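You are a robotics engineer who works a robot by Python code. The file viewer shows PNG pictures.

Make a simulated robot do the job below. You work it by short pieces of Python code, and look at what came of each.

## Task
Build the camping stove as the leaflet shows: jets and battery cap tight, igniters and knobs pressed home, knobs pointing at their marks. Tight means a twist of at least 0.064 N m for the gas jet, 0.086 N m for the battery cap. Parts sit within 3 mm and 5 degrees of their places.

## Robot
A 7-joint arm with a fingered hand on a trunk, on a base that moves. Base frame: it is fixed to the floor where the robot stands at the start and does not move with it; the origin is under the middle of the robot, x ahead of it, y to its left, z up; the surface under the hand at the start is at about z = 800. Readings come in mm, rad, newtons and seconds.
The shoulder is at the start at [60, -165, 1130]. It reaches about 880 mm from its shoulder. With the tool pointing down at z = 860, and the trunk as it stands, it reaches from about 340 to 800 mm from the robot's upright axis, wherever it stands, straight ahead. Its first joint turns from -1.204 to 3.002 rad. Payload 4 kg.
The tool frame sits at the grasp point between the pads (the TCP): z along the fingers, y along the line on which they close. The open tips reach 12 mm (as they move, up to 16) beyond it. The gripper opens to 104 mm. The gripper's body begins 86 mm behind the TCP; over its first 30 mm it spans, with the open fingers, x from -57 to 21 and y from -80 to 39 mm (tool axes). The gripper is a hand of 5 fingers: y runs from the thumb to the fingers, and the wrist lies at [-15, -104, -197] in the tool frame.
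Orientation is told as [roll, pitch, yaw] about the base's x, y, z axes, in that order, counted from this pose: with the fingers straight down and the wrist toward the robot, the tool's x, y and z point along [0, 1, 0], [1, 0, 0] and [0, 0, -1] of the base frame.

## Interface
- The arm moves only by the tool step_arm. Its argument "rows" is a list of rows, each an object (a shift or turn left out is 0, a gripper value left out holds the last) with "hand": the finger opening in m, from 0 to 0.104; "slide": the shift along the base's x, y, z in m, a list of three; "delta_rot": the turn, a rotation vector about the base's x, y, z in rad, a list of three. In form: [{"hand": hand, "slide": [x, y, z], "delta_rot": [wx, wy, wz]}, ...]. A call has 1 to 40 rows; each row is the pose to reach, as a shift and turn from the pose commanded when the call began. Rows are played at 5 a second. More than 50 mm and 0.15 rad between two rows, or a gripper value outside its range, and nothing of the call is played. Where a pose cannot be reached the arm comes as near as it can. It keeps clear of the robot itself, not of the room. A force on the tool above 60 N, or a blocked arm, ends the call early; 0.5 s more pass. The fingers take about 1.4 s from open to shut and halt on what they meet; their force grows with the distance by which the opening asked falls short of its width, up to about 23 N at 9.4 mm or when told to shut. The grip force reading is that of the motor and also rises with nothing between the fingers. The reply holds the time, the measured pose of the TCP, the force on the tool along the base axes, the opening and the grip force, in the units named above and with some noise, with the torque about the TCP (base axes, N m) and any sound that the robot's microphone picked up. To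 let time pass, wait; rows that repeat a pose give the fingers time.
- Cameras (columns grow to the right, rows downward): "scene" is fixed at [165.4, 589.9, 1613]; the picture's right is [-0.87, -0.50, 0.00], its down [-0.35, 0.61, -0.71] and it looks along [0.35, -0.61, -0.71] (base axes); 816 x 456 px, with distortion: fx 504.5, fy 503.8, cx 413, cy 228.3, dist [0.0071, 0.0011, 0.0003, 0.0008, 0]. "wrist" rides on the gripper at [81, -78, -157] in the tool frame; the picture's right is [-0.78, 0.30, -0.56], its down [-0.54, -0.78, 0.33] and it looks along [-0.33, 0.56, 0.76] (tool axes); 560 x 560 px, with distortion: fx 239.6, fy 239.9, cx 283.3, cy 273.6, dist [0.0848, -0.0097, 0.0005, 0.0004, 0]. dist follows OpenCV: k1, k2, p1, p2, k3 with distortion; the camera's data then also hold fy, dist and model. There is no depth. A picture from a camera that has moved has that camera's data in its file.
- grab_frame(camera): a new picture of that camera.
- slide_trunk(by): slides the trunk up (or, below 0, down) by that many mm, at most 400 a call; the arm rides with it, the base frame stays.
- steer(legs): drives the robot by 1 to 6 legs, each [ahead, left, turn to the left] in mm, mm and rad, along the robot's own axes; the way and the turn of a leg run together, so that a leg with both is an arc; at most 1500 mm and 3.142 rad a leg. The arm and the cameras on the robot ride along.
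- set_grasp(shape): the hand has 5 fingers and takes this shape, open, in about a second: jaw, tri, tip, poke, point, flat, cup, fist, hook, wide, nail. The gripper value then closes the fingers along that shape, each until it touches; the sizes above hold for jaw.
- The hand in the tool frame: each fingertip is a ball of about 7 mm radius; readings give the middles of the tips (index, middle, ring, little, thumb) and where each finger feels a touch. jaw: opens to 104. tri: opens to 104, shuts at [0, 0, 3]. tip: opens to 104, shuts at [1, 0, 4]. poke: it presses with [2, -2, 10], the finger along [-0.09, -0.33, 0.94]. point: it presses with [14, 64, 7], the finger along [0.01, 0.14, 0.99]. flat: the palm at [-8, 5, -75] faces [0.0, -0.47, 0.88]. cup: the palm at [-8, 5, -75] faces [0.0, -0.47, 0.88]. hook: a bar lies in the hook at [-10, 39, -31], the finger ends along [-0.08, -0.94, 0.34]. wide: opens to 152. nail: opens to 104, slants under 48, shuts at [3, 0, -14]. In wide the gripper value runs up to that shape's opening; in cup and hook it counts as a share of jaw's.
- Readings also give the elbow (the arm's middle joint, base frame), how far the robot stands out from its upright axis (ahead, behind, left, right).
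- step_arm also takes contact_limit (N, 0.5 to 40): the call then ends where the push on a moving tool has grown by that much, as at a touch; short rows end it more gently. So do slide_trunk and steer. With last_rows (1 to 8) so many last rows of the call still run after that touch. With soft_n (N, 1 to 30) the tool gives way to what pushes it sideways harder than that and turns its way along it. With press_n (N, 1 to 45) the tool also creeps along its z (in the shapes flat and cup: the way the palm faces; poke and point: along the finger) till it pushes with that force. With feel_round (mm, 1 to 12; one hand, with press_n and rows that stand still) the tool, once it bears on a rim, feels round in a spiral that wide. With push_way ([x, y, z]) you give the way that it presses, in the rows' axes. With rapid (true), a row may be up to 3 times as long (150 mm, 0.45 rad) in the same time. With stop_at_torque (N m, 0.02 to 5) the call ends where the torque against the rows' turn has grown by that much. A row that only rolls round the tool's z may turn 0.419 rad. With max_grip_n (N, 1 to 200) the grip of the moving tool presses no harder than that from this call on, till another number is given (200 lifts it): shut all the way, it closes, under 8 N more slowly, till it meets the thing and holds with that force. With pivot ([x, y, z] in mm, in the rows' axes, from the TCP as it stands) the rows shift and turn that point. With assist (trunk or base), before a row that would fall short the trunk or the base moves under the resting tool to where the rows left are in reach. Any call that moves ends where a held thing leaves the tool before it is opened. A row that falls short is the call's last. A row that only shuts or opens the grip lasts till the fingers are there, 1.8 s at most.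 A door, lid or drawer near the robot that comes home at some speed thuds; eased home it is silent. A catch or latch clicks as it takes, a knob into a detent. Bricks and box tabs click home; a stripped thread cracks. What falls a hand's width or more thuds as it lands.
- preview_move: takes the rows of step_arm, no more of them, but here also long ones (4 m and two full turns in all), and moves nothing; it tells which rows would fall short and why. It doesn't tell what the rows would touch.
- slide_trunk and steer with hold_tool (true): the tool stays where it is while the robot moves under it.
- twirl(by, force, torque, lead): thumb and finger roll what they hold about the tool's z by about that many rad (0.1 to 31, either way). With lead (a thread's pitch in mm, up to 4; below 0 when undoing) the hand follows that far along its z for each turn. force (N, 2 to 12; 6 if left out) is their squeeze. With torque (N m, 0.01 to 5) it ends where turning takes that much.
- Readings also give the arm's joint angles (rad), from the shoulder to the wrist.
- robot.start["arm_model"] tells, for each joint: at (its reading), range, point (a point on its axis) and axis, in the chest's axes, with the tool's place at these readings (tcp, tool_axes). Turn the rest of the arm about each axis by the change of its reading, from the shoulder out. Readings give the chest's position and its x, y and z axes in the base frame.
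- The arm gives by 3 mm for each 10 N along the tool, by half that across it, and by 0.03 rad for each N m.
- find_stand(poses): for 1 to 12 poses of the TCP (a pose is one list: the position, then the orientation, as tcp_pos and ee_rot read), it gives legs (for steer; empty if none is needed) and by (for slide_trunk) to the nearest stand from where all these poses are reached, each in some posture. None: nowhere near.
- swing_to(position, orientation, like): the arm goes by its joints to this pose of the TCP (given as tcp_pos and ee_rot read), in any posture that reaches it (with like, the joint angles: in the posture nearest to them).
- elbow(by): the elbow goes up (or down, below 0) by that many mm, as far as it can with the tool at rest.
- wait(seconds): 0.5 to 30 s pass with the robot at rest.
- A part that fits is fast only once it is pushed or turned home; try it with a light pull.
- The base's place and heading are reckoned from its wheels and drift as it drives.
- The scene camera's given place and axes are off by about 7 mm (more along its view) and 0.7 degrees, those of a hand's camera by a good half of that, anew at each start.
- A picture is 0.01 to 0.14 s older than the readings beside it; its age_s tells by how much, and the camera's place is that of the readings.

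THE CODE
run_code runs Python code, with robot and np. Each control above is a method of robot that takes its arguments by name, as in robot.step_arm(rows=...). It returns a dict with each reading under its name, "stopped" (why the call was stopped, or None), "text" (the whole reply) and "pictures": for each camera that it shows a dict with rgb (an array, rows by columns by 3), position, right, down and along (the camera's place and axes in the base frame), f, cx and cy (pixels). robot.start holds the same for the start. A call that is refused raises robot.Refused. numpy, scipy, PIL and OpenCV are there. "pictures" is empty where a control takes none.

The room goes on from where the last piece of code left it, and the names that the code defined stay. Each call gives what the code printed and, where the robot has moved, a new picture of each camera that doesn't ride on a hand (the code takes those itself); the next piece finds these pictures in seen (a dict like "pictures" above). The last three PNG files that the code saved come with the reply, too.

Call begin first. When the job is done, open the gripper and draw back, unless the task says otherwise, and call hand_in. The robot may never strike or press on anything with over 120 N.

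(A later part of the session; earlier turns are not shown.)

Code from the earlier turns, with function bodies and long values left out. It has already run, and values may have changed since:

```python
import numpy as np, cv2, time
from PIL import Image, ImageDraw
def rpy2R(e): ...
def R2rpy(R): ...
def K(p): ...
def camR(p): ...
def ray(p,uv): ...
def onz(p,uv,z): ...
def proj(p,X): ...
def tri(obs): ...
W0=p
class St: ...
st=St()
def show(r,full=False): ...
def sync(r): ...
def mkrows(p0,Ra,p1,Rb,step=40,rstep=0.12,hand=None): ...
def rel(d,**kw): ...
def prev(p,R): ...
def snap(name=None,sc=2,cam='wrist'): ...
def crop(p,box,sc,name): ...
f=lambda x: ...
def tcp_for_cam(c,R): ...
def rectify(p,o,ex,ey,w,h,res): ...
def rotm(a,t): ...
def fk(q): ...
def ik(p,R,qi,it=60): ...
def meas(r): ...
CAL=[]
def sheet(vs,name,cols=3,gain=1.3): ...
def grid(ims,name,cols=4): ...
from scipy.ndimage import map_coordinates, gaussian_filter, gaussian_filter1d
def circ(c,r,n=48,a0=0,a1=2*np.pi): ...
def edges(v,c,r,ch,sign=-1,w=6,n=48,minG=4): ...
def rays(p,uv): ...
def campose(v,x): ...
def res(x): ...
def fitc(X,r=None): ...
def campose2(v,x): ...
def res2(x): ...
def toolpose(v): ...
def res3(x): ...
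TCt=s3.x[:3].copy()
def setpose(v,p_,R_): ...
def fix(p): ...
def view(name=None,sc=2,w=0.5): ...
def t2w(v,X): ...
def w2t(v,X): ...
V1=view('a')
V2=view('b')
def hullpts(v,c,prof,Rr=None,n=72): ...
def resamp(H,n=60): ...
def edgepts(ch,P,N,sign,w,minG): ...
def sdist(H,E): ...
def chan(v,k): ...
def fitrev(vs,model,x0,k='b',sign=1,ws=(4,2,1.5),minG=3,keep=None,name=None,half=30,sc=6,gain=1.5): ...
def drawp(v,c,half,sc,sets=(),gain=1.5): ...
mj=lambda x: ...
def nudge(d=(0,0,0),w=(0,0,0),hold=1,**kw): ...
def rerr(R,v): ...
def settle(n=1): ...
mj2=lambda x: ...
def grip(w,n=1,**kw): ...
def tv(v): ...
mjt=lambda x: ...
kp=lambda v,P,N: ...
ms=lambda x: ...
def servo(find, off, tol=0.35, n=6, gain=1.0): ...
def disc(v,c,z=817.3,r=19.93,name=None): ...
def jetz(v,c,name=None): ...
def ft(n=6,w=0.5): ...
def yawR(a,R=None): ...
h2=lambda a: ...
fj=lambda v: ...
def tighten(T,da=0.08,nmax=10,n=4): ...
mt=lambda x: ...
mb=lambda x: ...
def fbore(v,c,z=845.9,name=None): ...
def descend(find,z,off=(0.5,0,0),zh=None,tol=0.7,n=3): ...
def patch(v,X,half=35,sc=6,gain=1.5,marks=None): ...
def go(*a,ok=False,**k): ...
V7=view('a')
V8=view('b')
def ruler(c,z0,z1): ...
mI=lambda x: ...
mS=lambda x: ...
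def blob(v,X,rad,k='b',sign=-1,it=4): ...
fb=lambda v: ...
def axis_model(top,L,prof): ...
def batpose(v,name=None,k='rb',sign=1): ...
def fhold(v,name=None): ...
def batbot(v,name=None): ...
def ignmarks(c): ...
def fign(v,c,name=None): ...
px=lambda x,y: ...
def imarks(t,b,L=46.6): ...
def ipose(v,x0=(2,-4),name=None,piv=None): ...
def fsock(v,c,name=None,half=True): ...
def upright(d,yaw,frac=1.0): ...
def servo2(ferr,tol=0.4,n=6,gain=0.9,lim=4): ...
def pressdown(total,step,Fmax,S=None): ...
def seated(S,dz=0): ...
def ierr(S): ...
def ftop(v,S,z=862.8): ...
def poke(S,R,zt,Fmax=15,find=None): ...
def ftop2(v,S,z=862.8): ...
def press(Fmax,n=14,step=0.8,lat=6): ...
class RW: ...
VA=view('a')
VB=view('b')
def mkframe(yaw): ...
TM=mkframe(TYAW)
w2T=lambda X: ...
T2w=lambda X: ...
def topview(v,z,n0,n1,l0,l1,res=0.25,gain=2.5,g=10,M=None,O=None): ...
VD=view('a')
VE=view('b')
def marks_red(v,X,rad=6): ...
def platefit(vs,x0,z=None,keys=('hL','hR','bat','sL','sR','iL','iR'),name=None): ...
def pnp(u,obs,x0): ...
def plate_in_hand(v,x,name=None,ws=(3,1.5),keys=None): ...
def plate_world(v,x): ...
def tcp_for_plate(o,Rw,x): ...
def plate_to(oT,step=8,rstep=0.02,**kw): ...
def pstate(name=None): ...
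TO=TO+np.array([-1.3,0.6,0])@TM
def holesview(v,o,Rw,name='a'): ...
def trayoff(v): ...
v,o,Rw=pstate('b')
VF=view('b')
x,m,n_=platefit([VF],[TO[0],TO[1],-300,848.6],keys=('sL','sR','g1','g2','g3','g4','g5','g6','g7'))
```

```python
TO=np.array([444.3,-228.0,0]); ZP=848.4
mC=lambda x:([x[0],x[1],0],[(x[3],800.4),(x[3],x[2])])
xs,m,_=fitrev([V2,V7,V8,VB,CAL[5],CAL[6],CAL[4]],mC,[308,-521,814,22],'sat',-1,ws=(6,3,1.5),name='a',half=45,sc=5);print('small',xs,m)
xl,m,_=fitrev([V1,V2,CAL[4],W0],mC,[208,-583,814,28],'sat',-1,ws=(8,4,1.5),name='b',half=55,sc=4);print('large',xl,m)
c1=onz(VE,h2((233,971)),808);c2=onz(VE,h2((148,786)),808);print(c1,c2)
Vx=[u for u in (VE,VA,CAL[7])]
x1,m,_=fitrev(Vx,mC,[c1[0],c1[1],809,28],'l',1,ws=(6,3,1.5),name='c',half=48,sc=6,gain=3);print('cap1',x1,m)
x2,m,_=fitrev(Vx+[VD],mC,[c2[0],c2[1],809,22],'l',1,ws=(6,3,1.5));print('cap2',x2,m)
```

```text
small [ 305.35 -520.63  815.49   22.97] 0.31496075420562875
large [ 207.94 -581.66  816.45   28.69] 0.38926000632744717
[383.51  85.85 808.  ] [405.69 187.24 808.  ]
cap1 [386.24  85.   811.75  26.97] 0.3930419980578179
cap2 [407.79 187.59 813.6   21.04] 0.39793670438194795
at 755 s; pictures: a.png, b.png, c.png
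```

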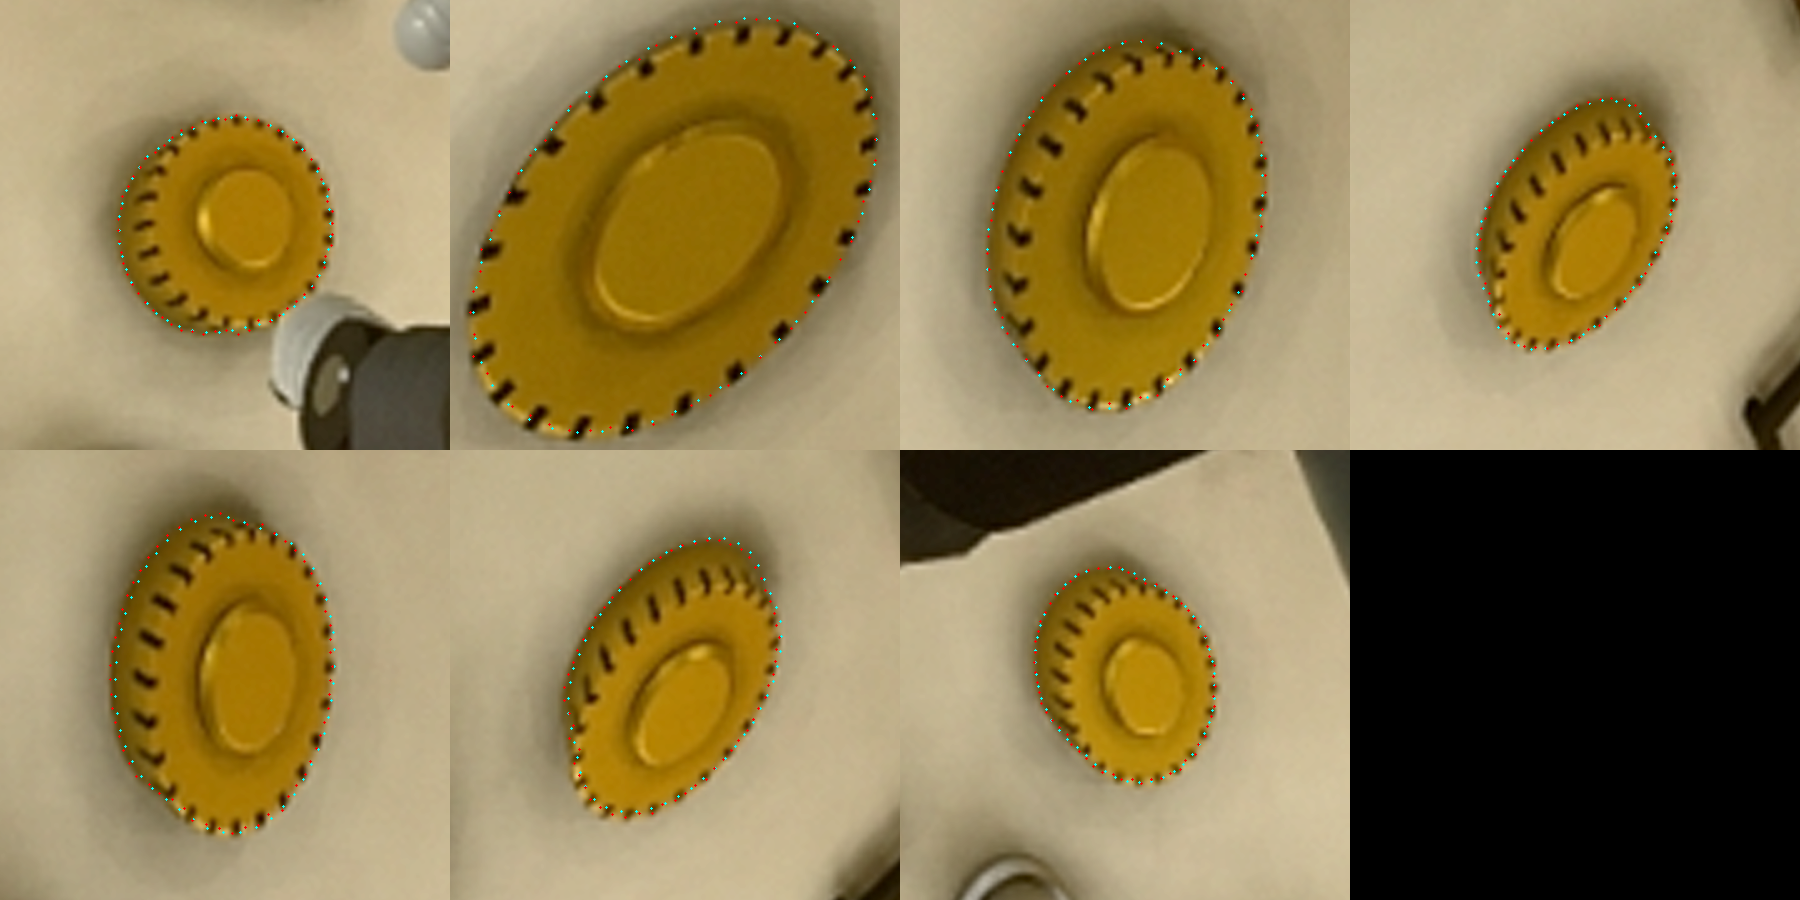

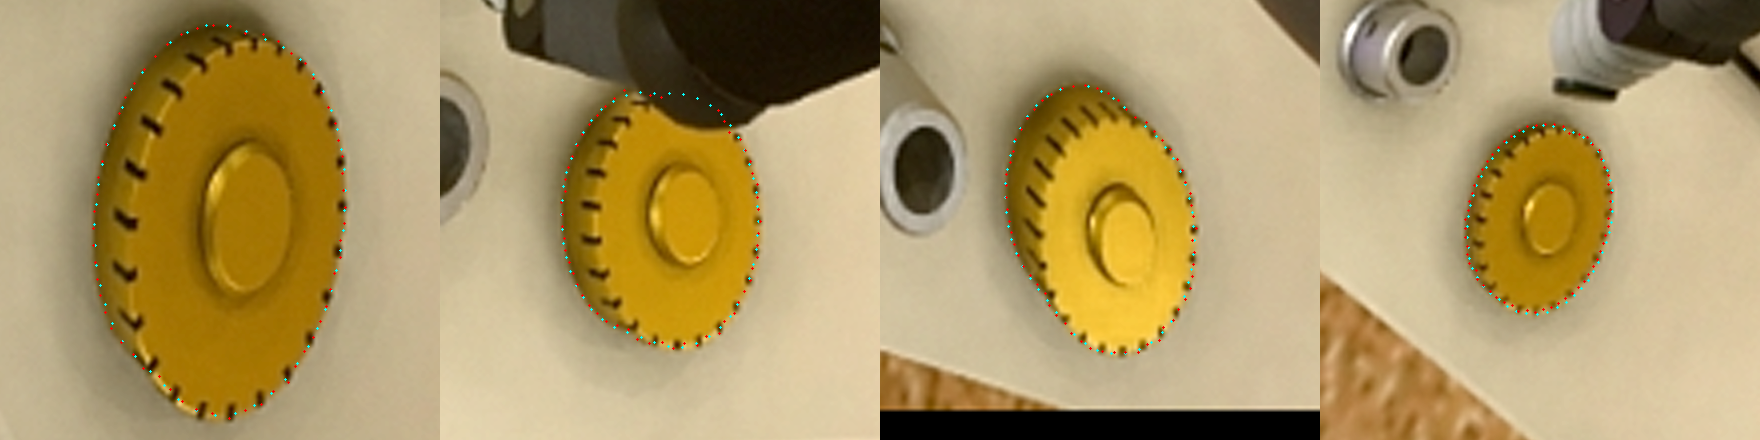

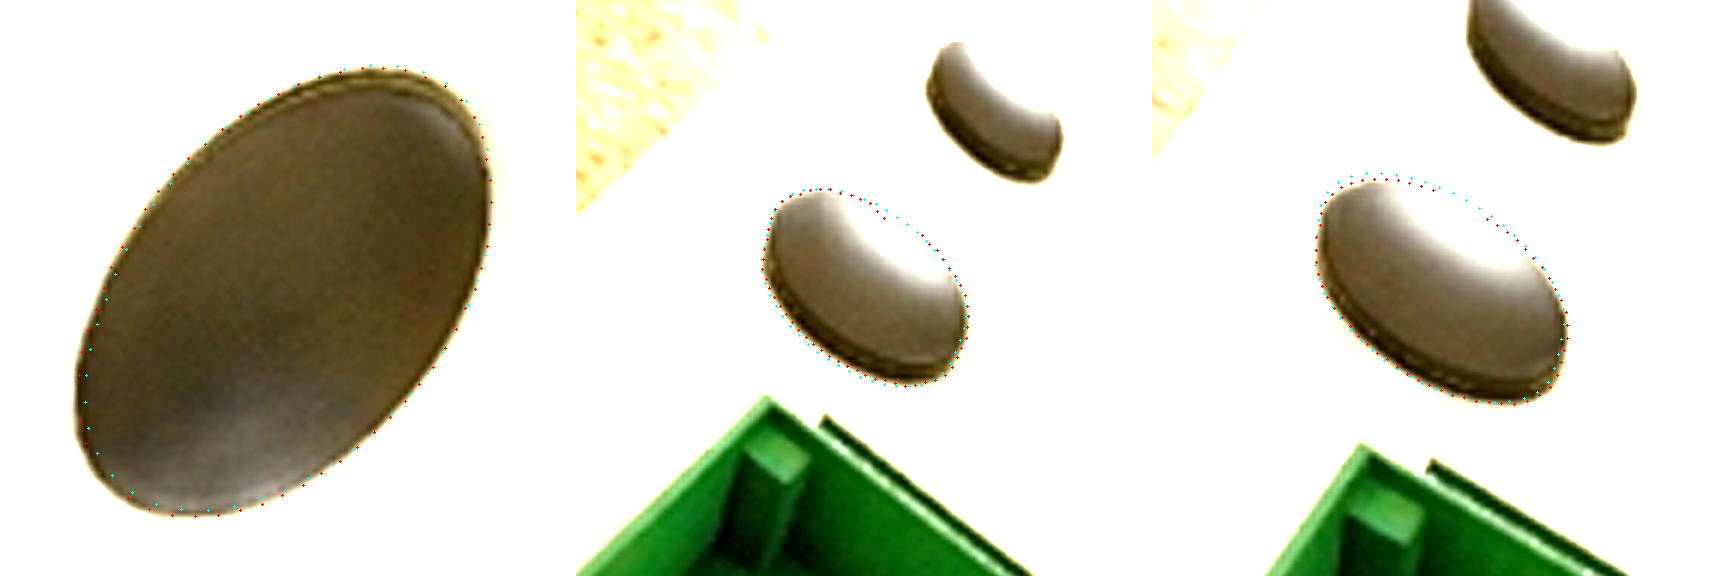

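```python
GH=[(a,b) for a in(-57,57.3) for b in(-147.4,-33.1,33.1,147.4)]
def plateloc(v,verbose=False):
    ch=chan(v,'l'); src=[];dst=[];wt=[]
    for a,b in GH:
        c=T2w([a,b,ZP]); u=proj(v,c)[0]
        if (c-v['position'])@v['along']<30 or not(14<u[0]<546 and 14<u[1]<546): continue
        try:
            x=c[:2].copy()
            for w in (3.5,1.5):
                P_,N_=resamp(hullpts(v,np.r_[x,ZP],[(4.15,0)]),24); E=edgepts(ch,P_,N_,1,w,4)
                if len(E)<18: raise ValueError
                X=np.array([onz(v,e,ZP) for e in E]); y,m=fitc(X); x=y[:2]
            ring=map_coordinates(ch,proj(v,circ(np.r_[x,ZP],6.5,16))[:,::-1].T,order=1); ctr=map_coordinates(ch,proj(v,np.r_[x,ZP])[:,::-1].T,order=1)[0]
            if m<0.2 and abs(y[2]-4.1)<0.5 and ctr<0.45*ring.min(): src.append([a,b]);dst.append(x)
        except ValueError: pass
    src=np.array(src);dst=np.array(dst)
    if len(src)==0: raise Exception('no holes')
    off=dst-np.array([T2w([a,b,0])[:2] for a,b in src])
    if verbose: print(src,off)
    return src,off
def onplate(v,nl):
    src,off=plateloc(v); w=1/(np.linalg.norm(src-np.array(nl[:2]),axis=1)+20)**2
    return T2w([nl[0],nl[1],0])[:2]+(off*w[:,None]).sum(0)/w.sum()
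plateloc(VF,True)
TUBE={}
for k,l in (('L',90.2),('R',-90.2)):
    c=fbore(VF,T2w([0,l,0]),862.6); TUBE[k]=np.array([0,l])+(TM[:2,:2]@(c[:2]-onplate(VF,[0,l]))); print(k,TUBE[k])
r=robot.set_grasp(shape='tri'); grip(76,2); print(st.last['fingertips'])
R=rpy2R([0,0,-0.3]); CL=np.array([208.5,-582.3,815.8])
go([350,-420,960],R)
prev([CL[0],CL[1],813],R)
```

```text
[[ -57.  -147.4]
 [ -57.   -33.1]
 [ -57.    33.1]
 [ -57.   147.4]
 [  57.3 -147.4]
 [  57.3  -33.1]
 [  57.3   33.1]
 [  57.3  147.4]] [[-0.04 -0.52]
 [-0.02 -0.39]
 [ 0.01 -0.39]
 [ 0.12 -0.49]
 [-0.01 -0.43]
 [ 0.11 -0.42]
 [ 0.17 -0.38]
 [ 0.19 -0.22]]
L [-0.28 89.85]
R [ -1.65 -90.15]
t=757.8 pos=[448.2, -199.0, 989.6] rot=[0.001, 0.194, 0.303] F=[0.0, 0.0, -0.1] T=[-0.01, 0.03, 0.01] w=77.2 gf=0.1 stop=None mean force: [0.21, 0.22, -0.03] | joints allow a turn about the tool's z of: [2.094, -3.84]
[[9.2, 44.6, 3.6], [-8.6, 44.3, 4.2], [-24.7, -6.9, -55.1], [-35.7, -8.3, -60.7], [-0.2, -46.5, 2.8]]
t=759.8 pos=[346.6, -417.8, 960.8] rot=[0.005, -0.001, -0.304] F=[0.2, 0.4, 0.6] T=[-0.03, -0.04, 0.0] w=77.2 gf=0.1 stop=None joints allow a turn about the tool's z of: [1.92, -5.76]
every row is in reach
fingertips at the last pose, as now bent (base frame): [[254.0, -587.0, 808.0], [248.0, -604.0, 808.0], [194.0, -604.0, 867.0], [190.0, -614.0, 873.0], [164.0, -569.0, 809.0]]
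at 760 s; pictures: scene
```

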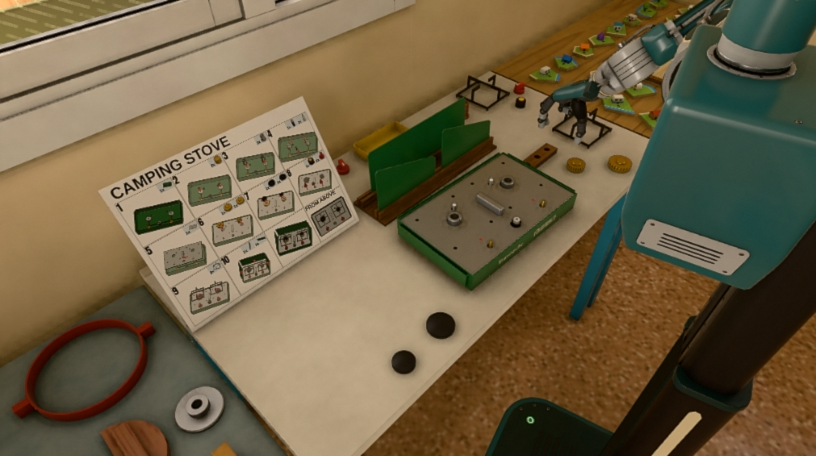

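```python
def tipsmask(v,P,rad=13):
    T=proj(v,t2w(v,np.array(v['r']['fingertips'])[[0,1,4]])) if not np.allclose(v['position'],TCt) else proj(v,np.array(v['r']['fingertips'])[[0,1,4]])
    return np.min(np.linalg.norm(P[:,None]-T[None],axis=2),1)>rad
def nothand(P):
    return (P[:,0]<300)
def fcrown(v,c,r,z0=800.4,name=None,ws=(5,2,1.5),h=15.4):
    kp_=lambda v,P,N: tipsmask(v,P)&nothand(P)&~((P[:,1]>340)&(P[:,0]>262))
    x,m,n_=fitrev([v],lambda x:([x[0],x[1],0],[(r,z0),(r,z0+h)]),c[:2],'sat',-1,ws=ws,keep=kp_,name=name,half=55,sc=7)
    return np.r_[x,z0]
R=rpy2R([0,0,-0.1])
go([CL[0],CL[1],930],R); go([CL[0],CL[1],875],step=20); settle()
v=view('b'); CL=fcrown(v,CL,28.7,name='c'); print(CL,v['r']['joint angles'])
Vp=descend(lambda v:fcrown(v,CL,28.7),813.5,off=(0.3,0,0),zh=840,tol=0.8)
print(w2t(Vp,fcrown(Vp,CL,28.7,name='a')))
```

```text
t=762.2 pos=[209.8, -581.8, 927.1] rot=[0.002, 0.0, -0.104] F=[0.4, -0.1, 0.0] T=[0.04, 0.02, 0.02] w=77.2 gf=0.1 stop=None joints allow a turn about the tool's z of: [2.967, -6.283]
t=763.4 pos=[207.8, -581.7, 874.2] rot=[0.002, 0.0, -0.104] F=[0.6, -0.7, -0.3] T=[0.0, 0.01, 0.0] w=77.2 gf=0.0 stop=None joints allow a turn about the tool's z of: [2.967, -6.283]
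[ 208.88 -582.74  800.4 ] [1.332, 2.117, -2.288, 1.653, -0.059, 0.271, 1.353]
t=767.6 pos=[208.5, -580.8, 839.6] rot=[-0.004, -0.004, -0.105] F=[-0.1, -0.2, -0.6] T=[-0.01, 0.02, 0.02] w=77.2 gf=0.1 stop=None joints allow a turn about the tool's z of: [2.793, -4.887]
servo 0 [ 208.53 -581.92  800.4 ] err [-0.56 -1.48] z 840.8 rot [3.63 5.87 5.6 ]
servo 1 [ 208.47 -582.03  800.4 ] err [0.32 0.97] z 840.2 rot [3.55 6.09 5.84]
servo 2 [ 208.19 -583.08  800.4 ] err [ 0.08 -0.76] z 840.5 rot [3.93 4.96 5.61]
t=772.0 pos=[205.9, -580.6, 813.9] rot=[-0.003, -0.005, -0.108] F=[0.5, 0.0, 0.3] T=[0.0, 0.01, 0.0] w=77.2 gf=0.2 stop=None joints allow a turn about the tool's z of: [0.175, -2.269]
servo 0 [ 207.64 -581.83  800.4 ] err [ 0.73 -1.3 ] z 814.4 rot [4.18 5.28 5.33]
servo 1 [ 208.16 -582.42  800.4 ] err [-0.12  0.25] z 814.9 rot [4.33 5.31 4.84]
[ 0.59 -0.22 14.48]
at 774 s; pictures: scene, b.png, c.png, a.png
```

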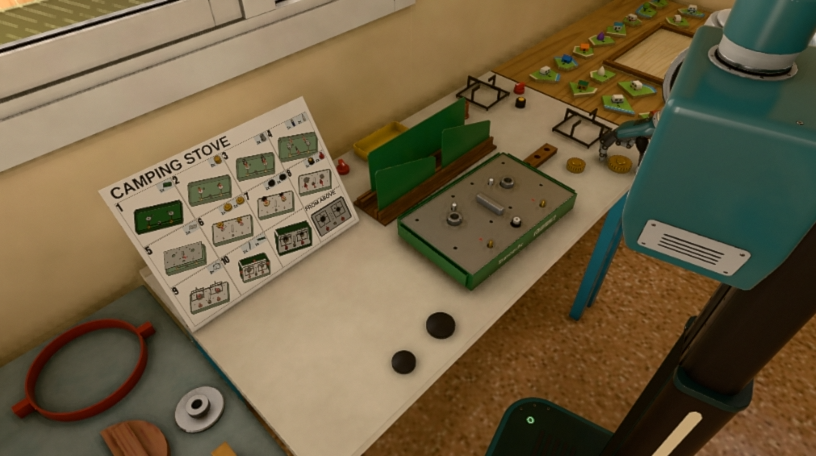

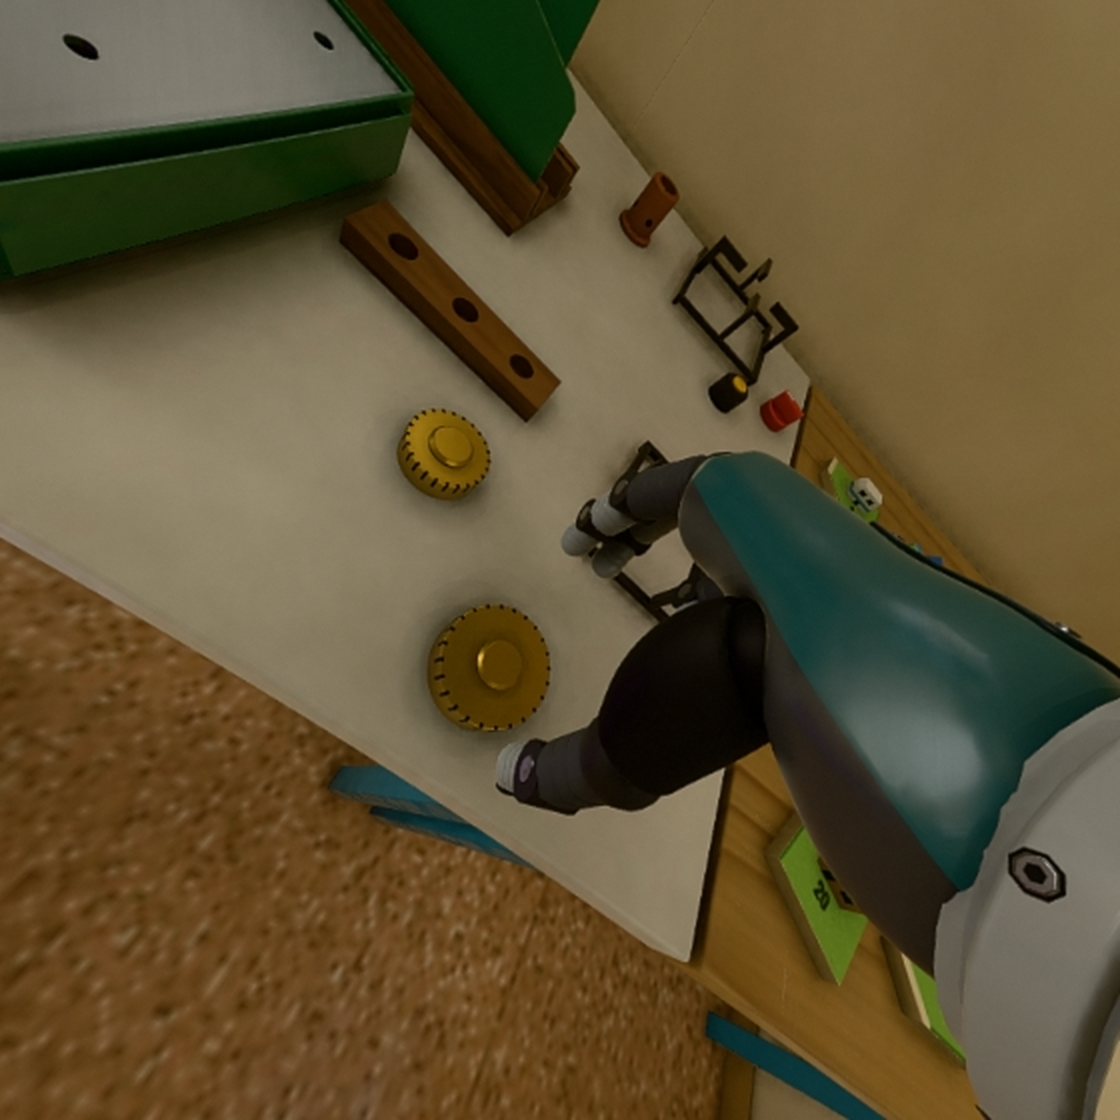

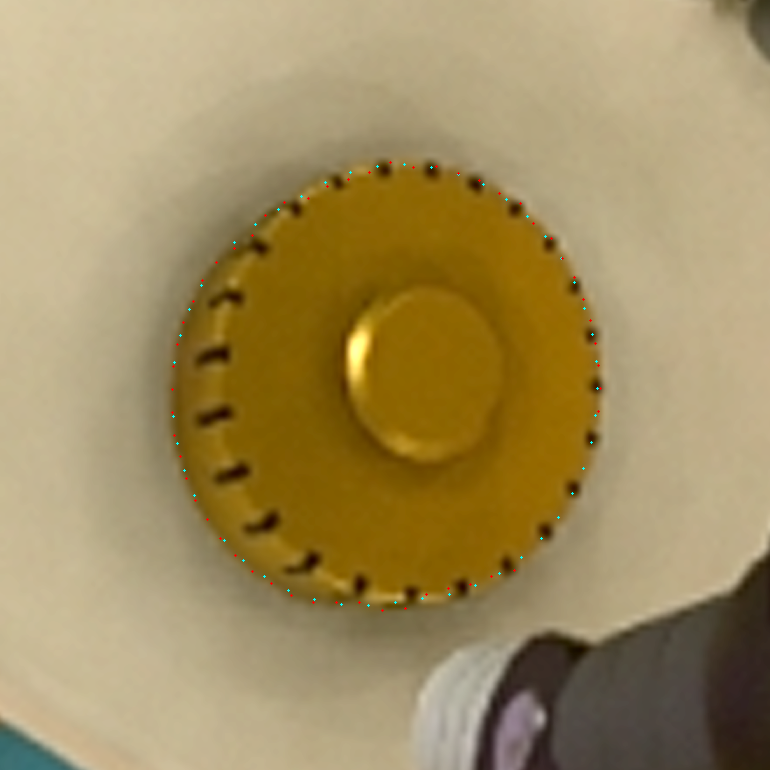

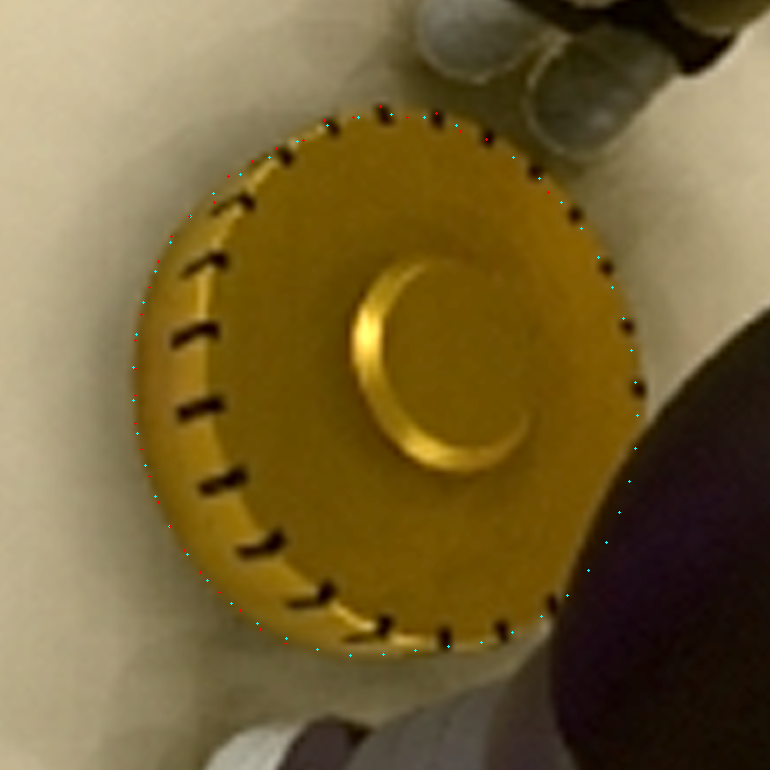

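```python
import inspect
v=view('cur')
print(v['p'])
```

```text
[ 209.04 -583.57  815.57]
at 774 s; pictures: scene, cur.png
```

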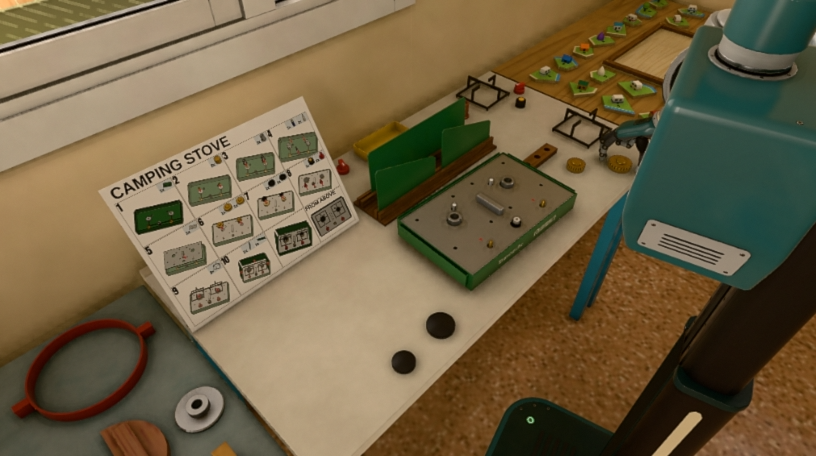

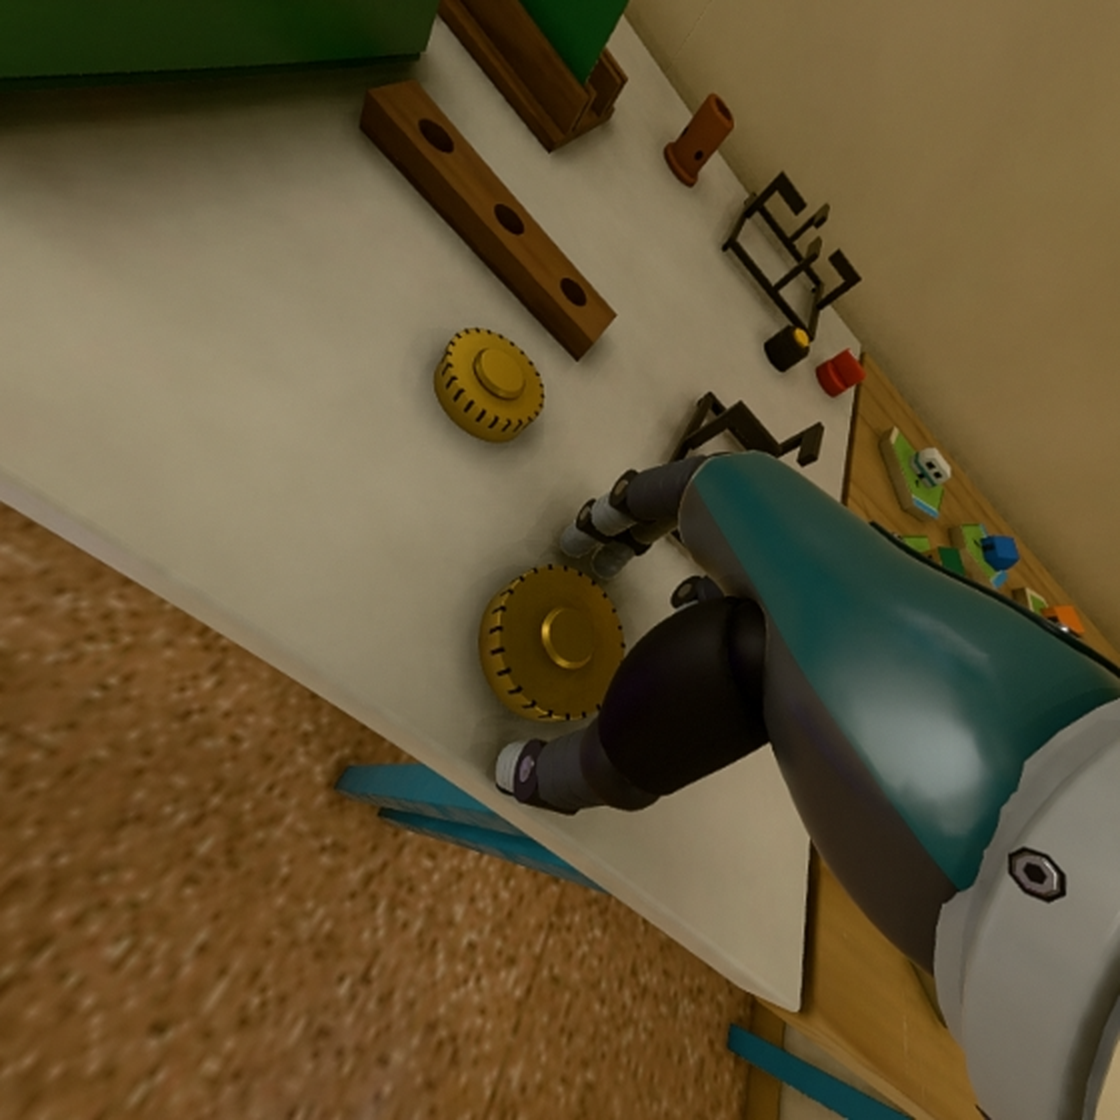

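```python
print(v['r']['text'])
print(st.p, CL)
c=fcrown(v,CL,28.7); print(c,w2t(v,c))
r=go(st.p-[0,0,1.0],contact_limit=3)
r=grip(62,1,max_grip_n=7)
r=grip(40,2,max_grip_n=7)
v=view('cur'); print(v['r']['text'])
```

```text
time: 774.1
tcp_pos: [209.3, -583.2, 815.1]
ee_rot: [-0.004, -0.006, -0.105]
ft_force: [-0.2, -1.0, 1.9]
mean force: [0.18, -0.16, 0.18]
torque: [0.02, 0.02, -0.03]
width: 77.2
gripper_force: 0.1
shape: tri
fingertips: [[9.2, 44.6, 3.6], [-8.6, 44.3, 4.2], [-24.7, -6.9, -55.1], [-35.7, -8.3, -60.7], [-0.2, -46.5, 2.8]]
joint angles: [1.784, 2.192, -2.55, 1.501, -0.63, 0.325, 1.719]
elbow: [-70.2, -443.6, 1249.6]
trunk travel left (down, up): [-798.0, 112.0]
robot x, y, heading: [55.3, 4.4, -0.008]
stands out: [240.0, 240.0, 240.0, 651.0]
chest position: [52.6, -1.6, 1301.8]
chest axes: [[1.0, -0.006, 0.0007], [0.006, 1.0, 0.0044], [-0.0007, -0.0044, 1.0]]
[ 208.25 -582.97  813.23] [ 208.88 -582.74  800.4 ]
[ 209.04 -583.03  800.4 ] [ 0.59 -0.14 15.17]
t=774.7 pos=[207.1, -582.3, 812.4] rot=[-0.004, -0.006, -0.105] F=[-0.3, -0.6, 0.2] T=[0.02, 0.0, 0.01] w=77.2 gf=0.0 stop=None joints allow a turn about the tool's z of: [0.175, -2.269]
t=775.8 pos=[207.0, -582.3, 812.5] rot=[-0.004, -0.006, -0.105] F=[0.2, -0.4, 0.2] T=[-0.01, 0.05, -0.02] w=61.0 gf=0.0 stop=None mean force: [0.21, 0.15, 0.08] | joints allow a turn about the tool's z of: [0.175, -2.269]
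t=777.1 pos=[207.2, -582.4, 812.4] rot=[-0.004, -0.006, -0.105] F=[-0.3, -0.2, -0.5] T=[-0.03, -0.02, -0.02] w=51.3 gf=7.4 stop=None mean force: [-0.07, 0.11, 0.13] | touch: [[8.1, 28.1, 4.1], [-7.0, 27.6, 3.7], -, -, [0.4, -29.1, 3.2]] | joints allow a turn about the tool's z of: [0.175, -2.269]
time: 777.6
tcp_pos: [207.1, -582.4, 812.4]
ee_rot: [-0.004, -0.006, -0.105]
ft_force: [-0.1, 0.1, -0.2]
mean force: [0.13, -0.22, 0.11]
torque: [-0.06, -0.03, -0.03]
width: 51.3
gripper_force: 6.4
shape: tri
fingertips: [[9.2, 33.0, 4.1], [-9.1, 32.1, 4.2], [-24.7, -6.2, -63.9], [-37.3, -5.7, -70.2], [-0.1, -33.9, 2.6]]
touch: [[8.8, 28.2, 4.2], [-6.9, 27.0, 4.5], -, -, [1.7, -28.6, 2.6]]
joint angles: [1.792, 2.196, -2.555, 1.496, -0.63, 0.328, 1.714]
elbow: [-71.6, -441.6, 1244.2]
trunk travel left (down, up): [-798.0, 112.0]
robot x, y, heading: [55.3, 4.4, -0.008]
stands out: [240.0, 240.0, 240.0, 651.0]
chest position: [52.6, -1.7, 1301.8]
chest axes: [[1.0, -0.006, 0.0006], [0.006, 1.0, 0.0045], [-0.0006, -0.0044, 1.0]]
at 778 s; pictures: scene, cur.png
```

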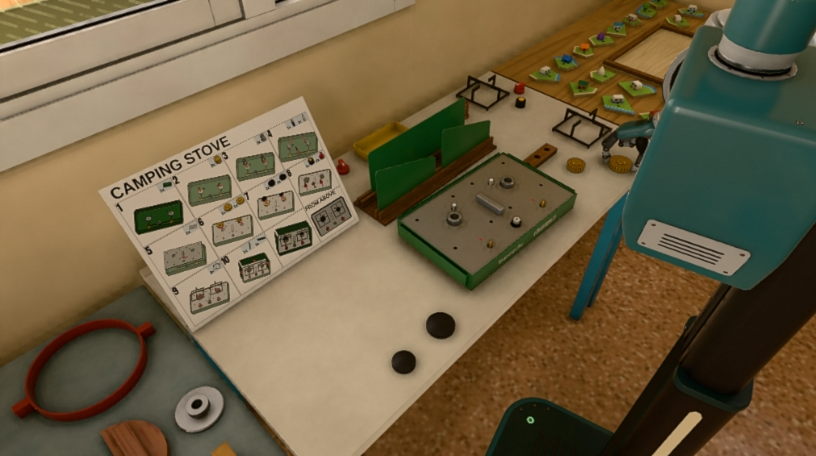

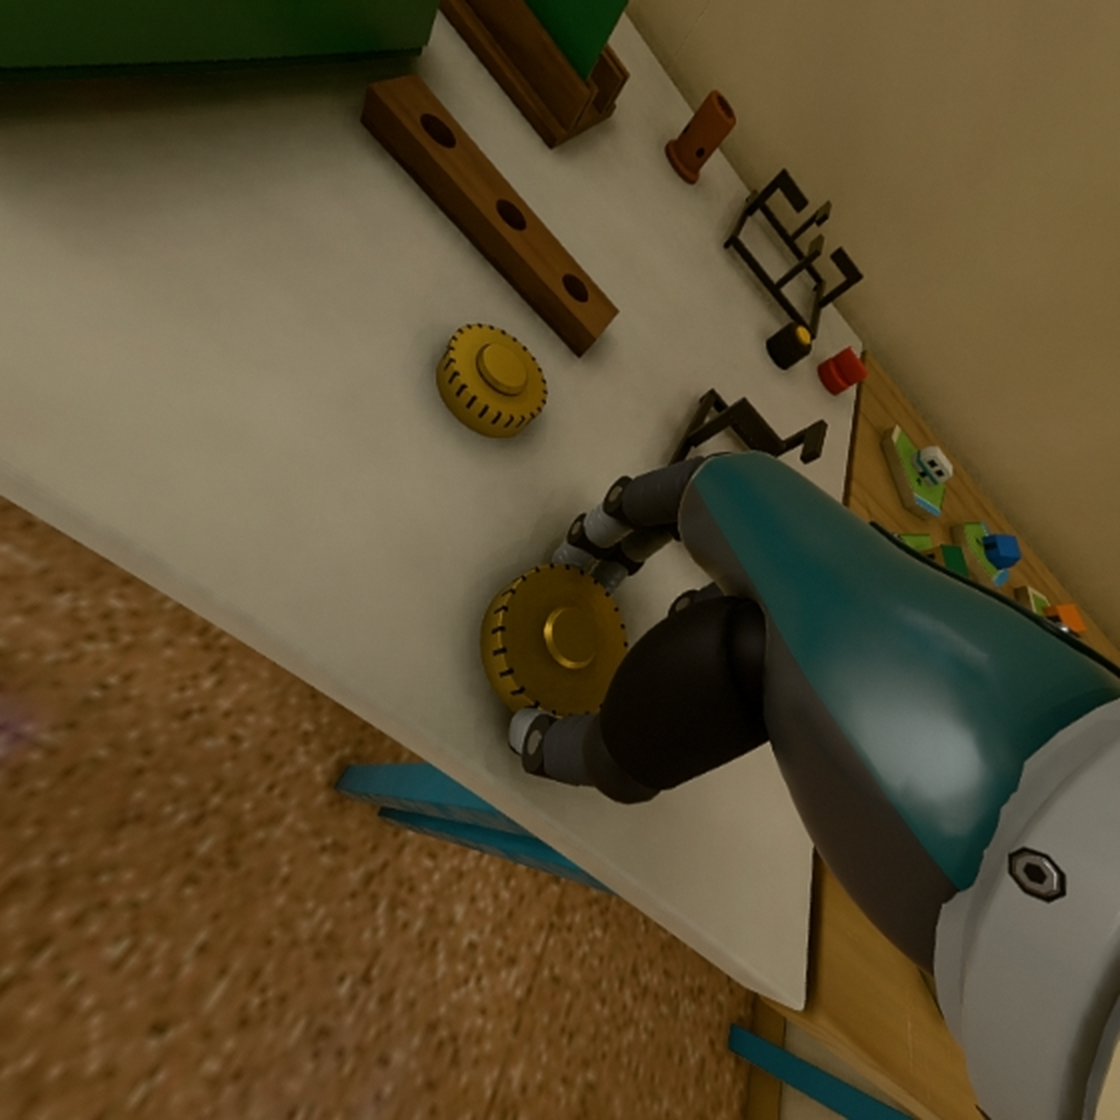

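```python
c=fcrown(v,CL,28.7,name='f0'); print(c,w2t(v,c))
CH=w2t(v,c)
go(st.p+[0,0,15],step=6); go(np.r_[st.p[:2],925],step=25)
v=view('cur'); show(v['r'])
def inhand_crown(v,r,x0,h=15.4,name=None):
    u=tv(v)
    kp_=lambda v_,P,N: tipsmask(v,P)&nothand(P)&~((P[:,1]>340)&(P[:,0]>262))
    x,m,n_=fitrev([u],lambda x:([x[0],x[1],0],[(r,x0[2]),(r,x0[2]-h)]),x0[:2],'sat',-1,ws=(4,2,1.5),keep=kp_,name=name,half=55,sc=7)
    return np.r_[x,x0[2]],m,n_
print(inhand_crown(v,28.7,CH,name='f1'))
TL=T2w([0,90,0]); TR=T2w([0,-90,0]); print(TL,TR)
print(prev(np.r_[TL[:2],900],rpy2R([0,0,0.5])))
```

```text
[ 206.85 -581.83  800.4 ] [ 0.97 -0.31 12.66]
t=778.5 pos=[207.7, -583.9, 828.0] rot=[-0.002, -0.006, -0.105] F=[-0.2, -0.1, -0.9] T=[0.02, -0.03, 0.03] w=51.3 gf=7.2 stop=None touch: [[7.7, 28.1, 3.8], [-7.0, 26.6, 3.7], -, -, [1.5, -28.8, 2.9]] | joints allow a turn about the tool's z of: [3.142, -2.094]
t=779.9 pos=[208.6, -582.7, 926.3] rot=[-0.003, -0.009, -0.104] F=[0.0, 0.4, -1.9] T=[-0.01, -0.01, 0.0] w=51.0 gf=6.4 stop=None touch: [[7.3, 28.4, 4.2], [-7.4, 26.3, 3.1], -, -, [1.3, -29.0, 2.2]] | joints allow a turn about the tool's z of: [2.967, -6.283]
t=780.4 pos=[208.2, -582.6, 926.4] rot=[-0.003, -0.009, -0.104] F=[-0.8, -0.1, -0.2] T=[0.03, -0.01, 0.0] w=51.0 gf=6.9 stop=None mean force: [-0.16, -0.36, -0.99] | touch: [[9.1, 27.8, 4.0], [-6.9, 27.0, 3.6], -, -, [0.7, -29.4, 3.5]]
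(array([ 0.64, -0.23, 12.66]), 0.13161814003558447, 23)
[ 470.9  -142.02    0.  ] [ 417.7  -313.98    0.  ]
every row is in reach
fingertips at the last pose, as now bent (base frame): [[496.0, -119.0, 897.0], [503.0, -135.0, 897.0], [479.0, -166.0, 966.0], [483.0, -178.0, 971.0], [441.0, -158.0, 898.0]]
{'stopped': None, 'text': 'every row is in reach\nfingertips at the last pose, as now bent (base frame): [[496.0, -119.0, 897.0], [503.0, -135.0, 897.0], [479.0, -166.0, 966.0], [483.0, -178.0, 971.0], [441.0, -158.0, 898.0]]', 'every row is in reach': '', 'fingertips at the last pose, as now bent (base frame)': [[496.0, -119.0, 897.0], [503.0, -135.0, 897.0], [479.0, -166.0, 966.0], [483.0, -178.0, 971.0], [441.0, -158.0, 898.0]], 'pictures': {}}
at 780 s; pictures: scene, f0.png, cur.png, f1.png
```

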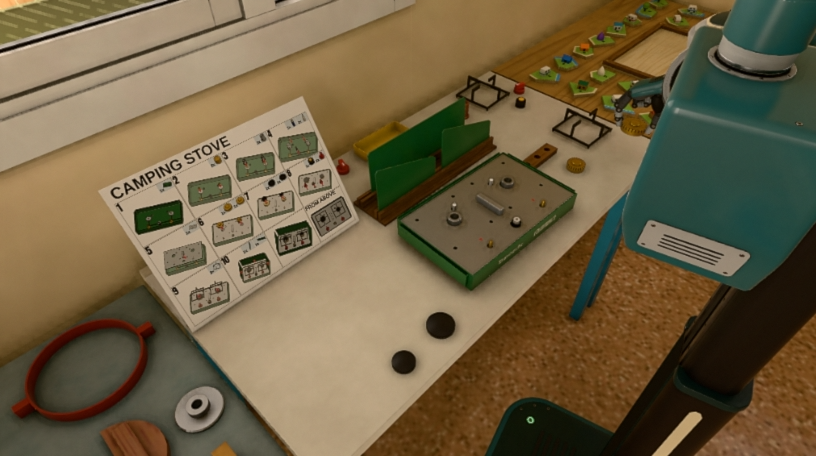

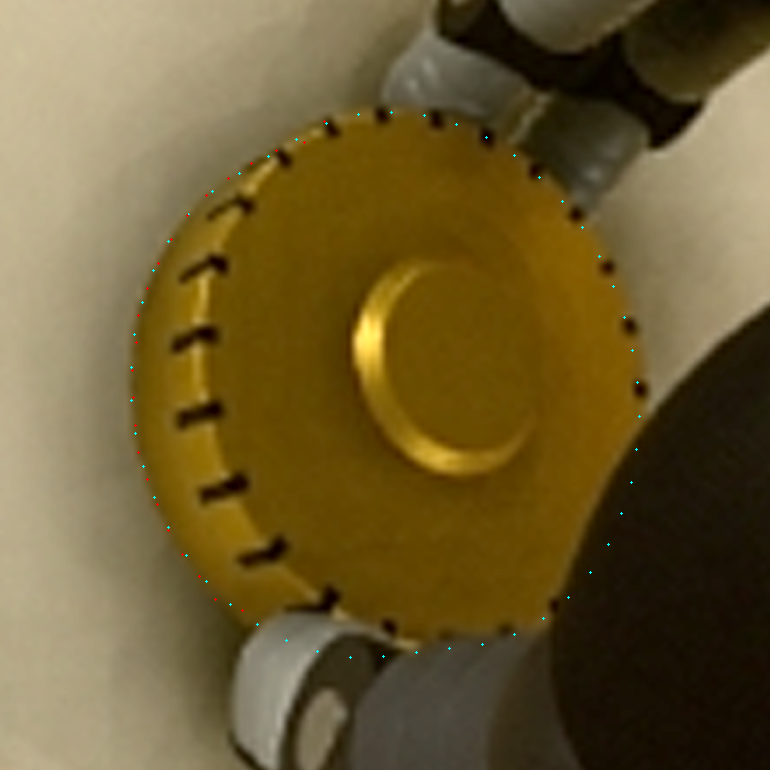

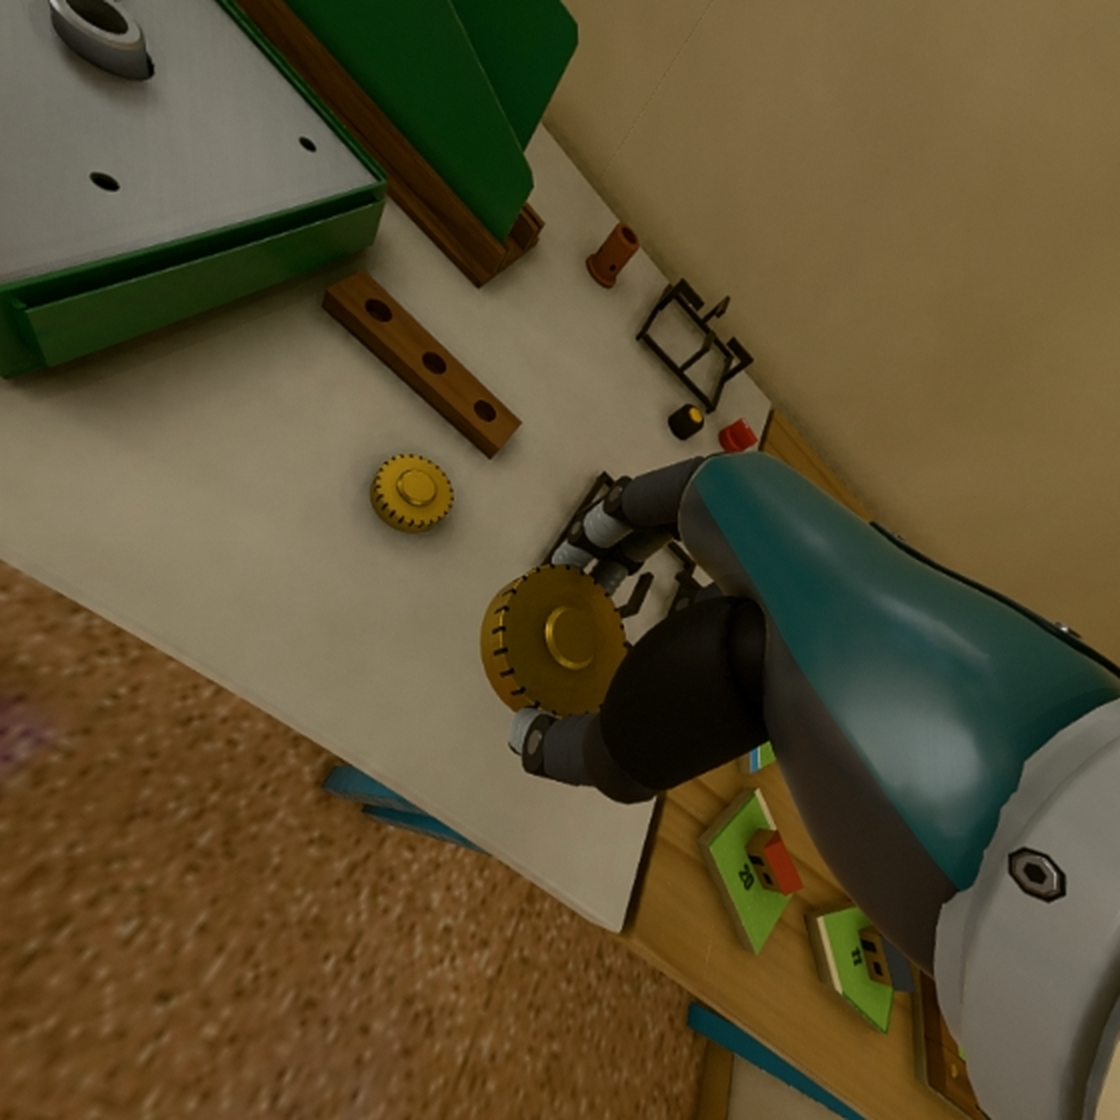

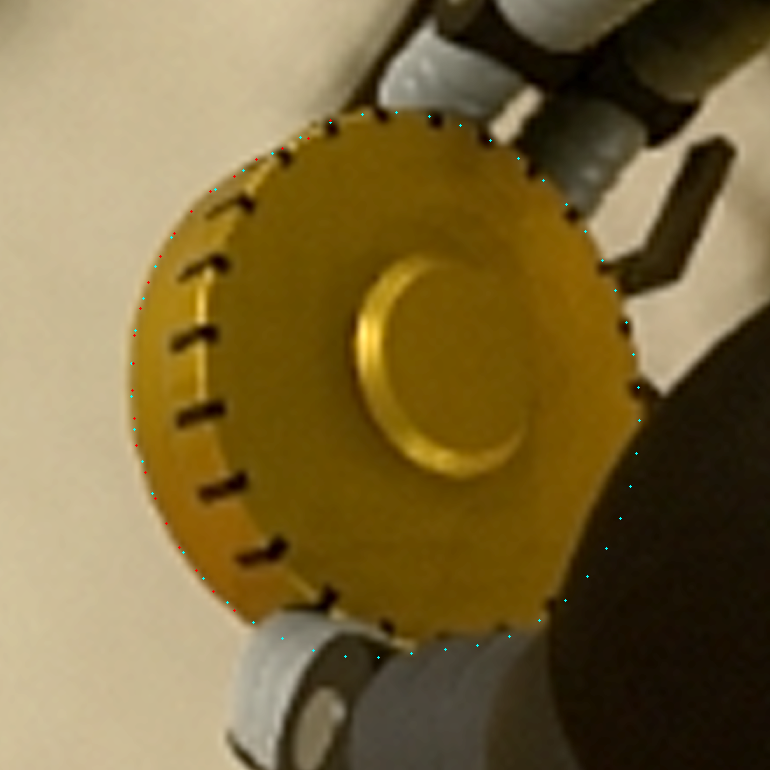

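```python
go(np.r_[TL[:2],926],rpy2R([0,0,0.5]),step=35,rstep=0.1)
go(np.r_[TL[:2],895],step=12,contact_limit=3)
v=view('cur'); show(v['r'])
CH,m,n_=inhand_crown(v,28.7,CH,name='f1'); print(CH,m,n_)
print(plateloc(v))
t=onplate(v,TUBE['L']); print(t, t-t2w(v,CH)[0][:2], rerr(st.R,v))
im=patch(v,np.r_[t,862.6],half=80,sc=5,marks=np.vstack([circ(np.r_[t,862.6],14.5),circ(np.r_[t,848.4],14.5)]))
Image.fromarray(im).save('p.png')
```

```text
t=784.4 pos=[474.2, -142.8, 926.2] rot=[0.002, -0.006, 0.493] F=[0.0, -0.7, -0.9] T=[0.04, -0.03, -0.03] w=51.0 gf=7.1 stop=None touch: [[7.8, 27.7, 3.8], [-7.7, 28.4, 4.1], -, -, [0.5, -28.1, 2.6]] | joints allow a turn about the tool's z of: [1.92, -3.84]
t=786.0 pos=[471.2, -142.9, 896.7] rot=[0.002, -0.006, 0.493] F=[1.0, -0.3, -0.7] T=[0.02, 0.04, -0.01] w=50.7 gf=6.7 stop=None touch: [[8.1, 28.5, 3.5], [-7.0, 27.1, 4.2], -, -, [0.4, -28.6, 3.0]] | joints allow a turn about the tool's z of: [1.92, -3.84]
t=786.6 pos=[471.1, -142.9, 896.9] rot=[0.002, -0.006, 0.493] F=[0.0, 0.0, -0.5] T=[0.01, 0.0, 0.03] w=50.7 gf=7.7 stop=None mean force: [-0.41, 0.09, -1.01] | touch: [[8.1, 27.8, 4.1], [-6.9, 26.7, 3.4], -, -, [1.0, -27.9, 3.0]]
[ 0.08  0.66 12.66] 0.29007618958173964 22
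(array([[-57. ,  33.1],
       [-57. , 147.4],
       [ 57.3, -33.1],
       [ 57.3, 147.4]]), array([[ 0.73, -0.49],
       [ 1.1 ,  0.19],
       [ 1.24, -1.1 ],
       [ 1.88,  0.2 ]]))
[ 471.82 -142.25] [-0.64 -0.8 ] [-0.    0.    0.01]
at 787 s; pictures: scene, cur.png, f1.png, p.png
```

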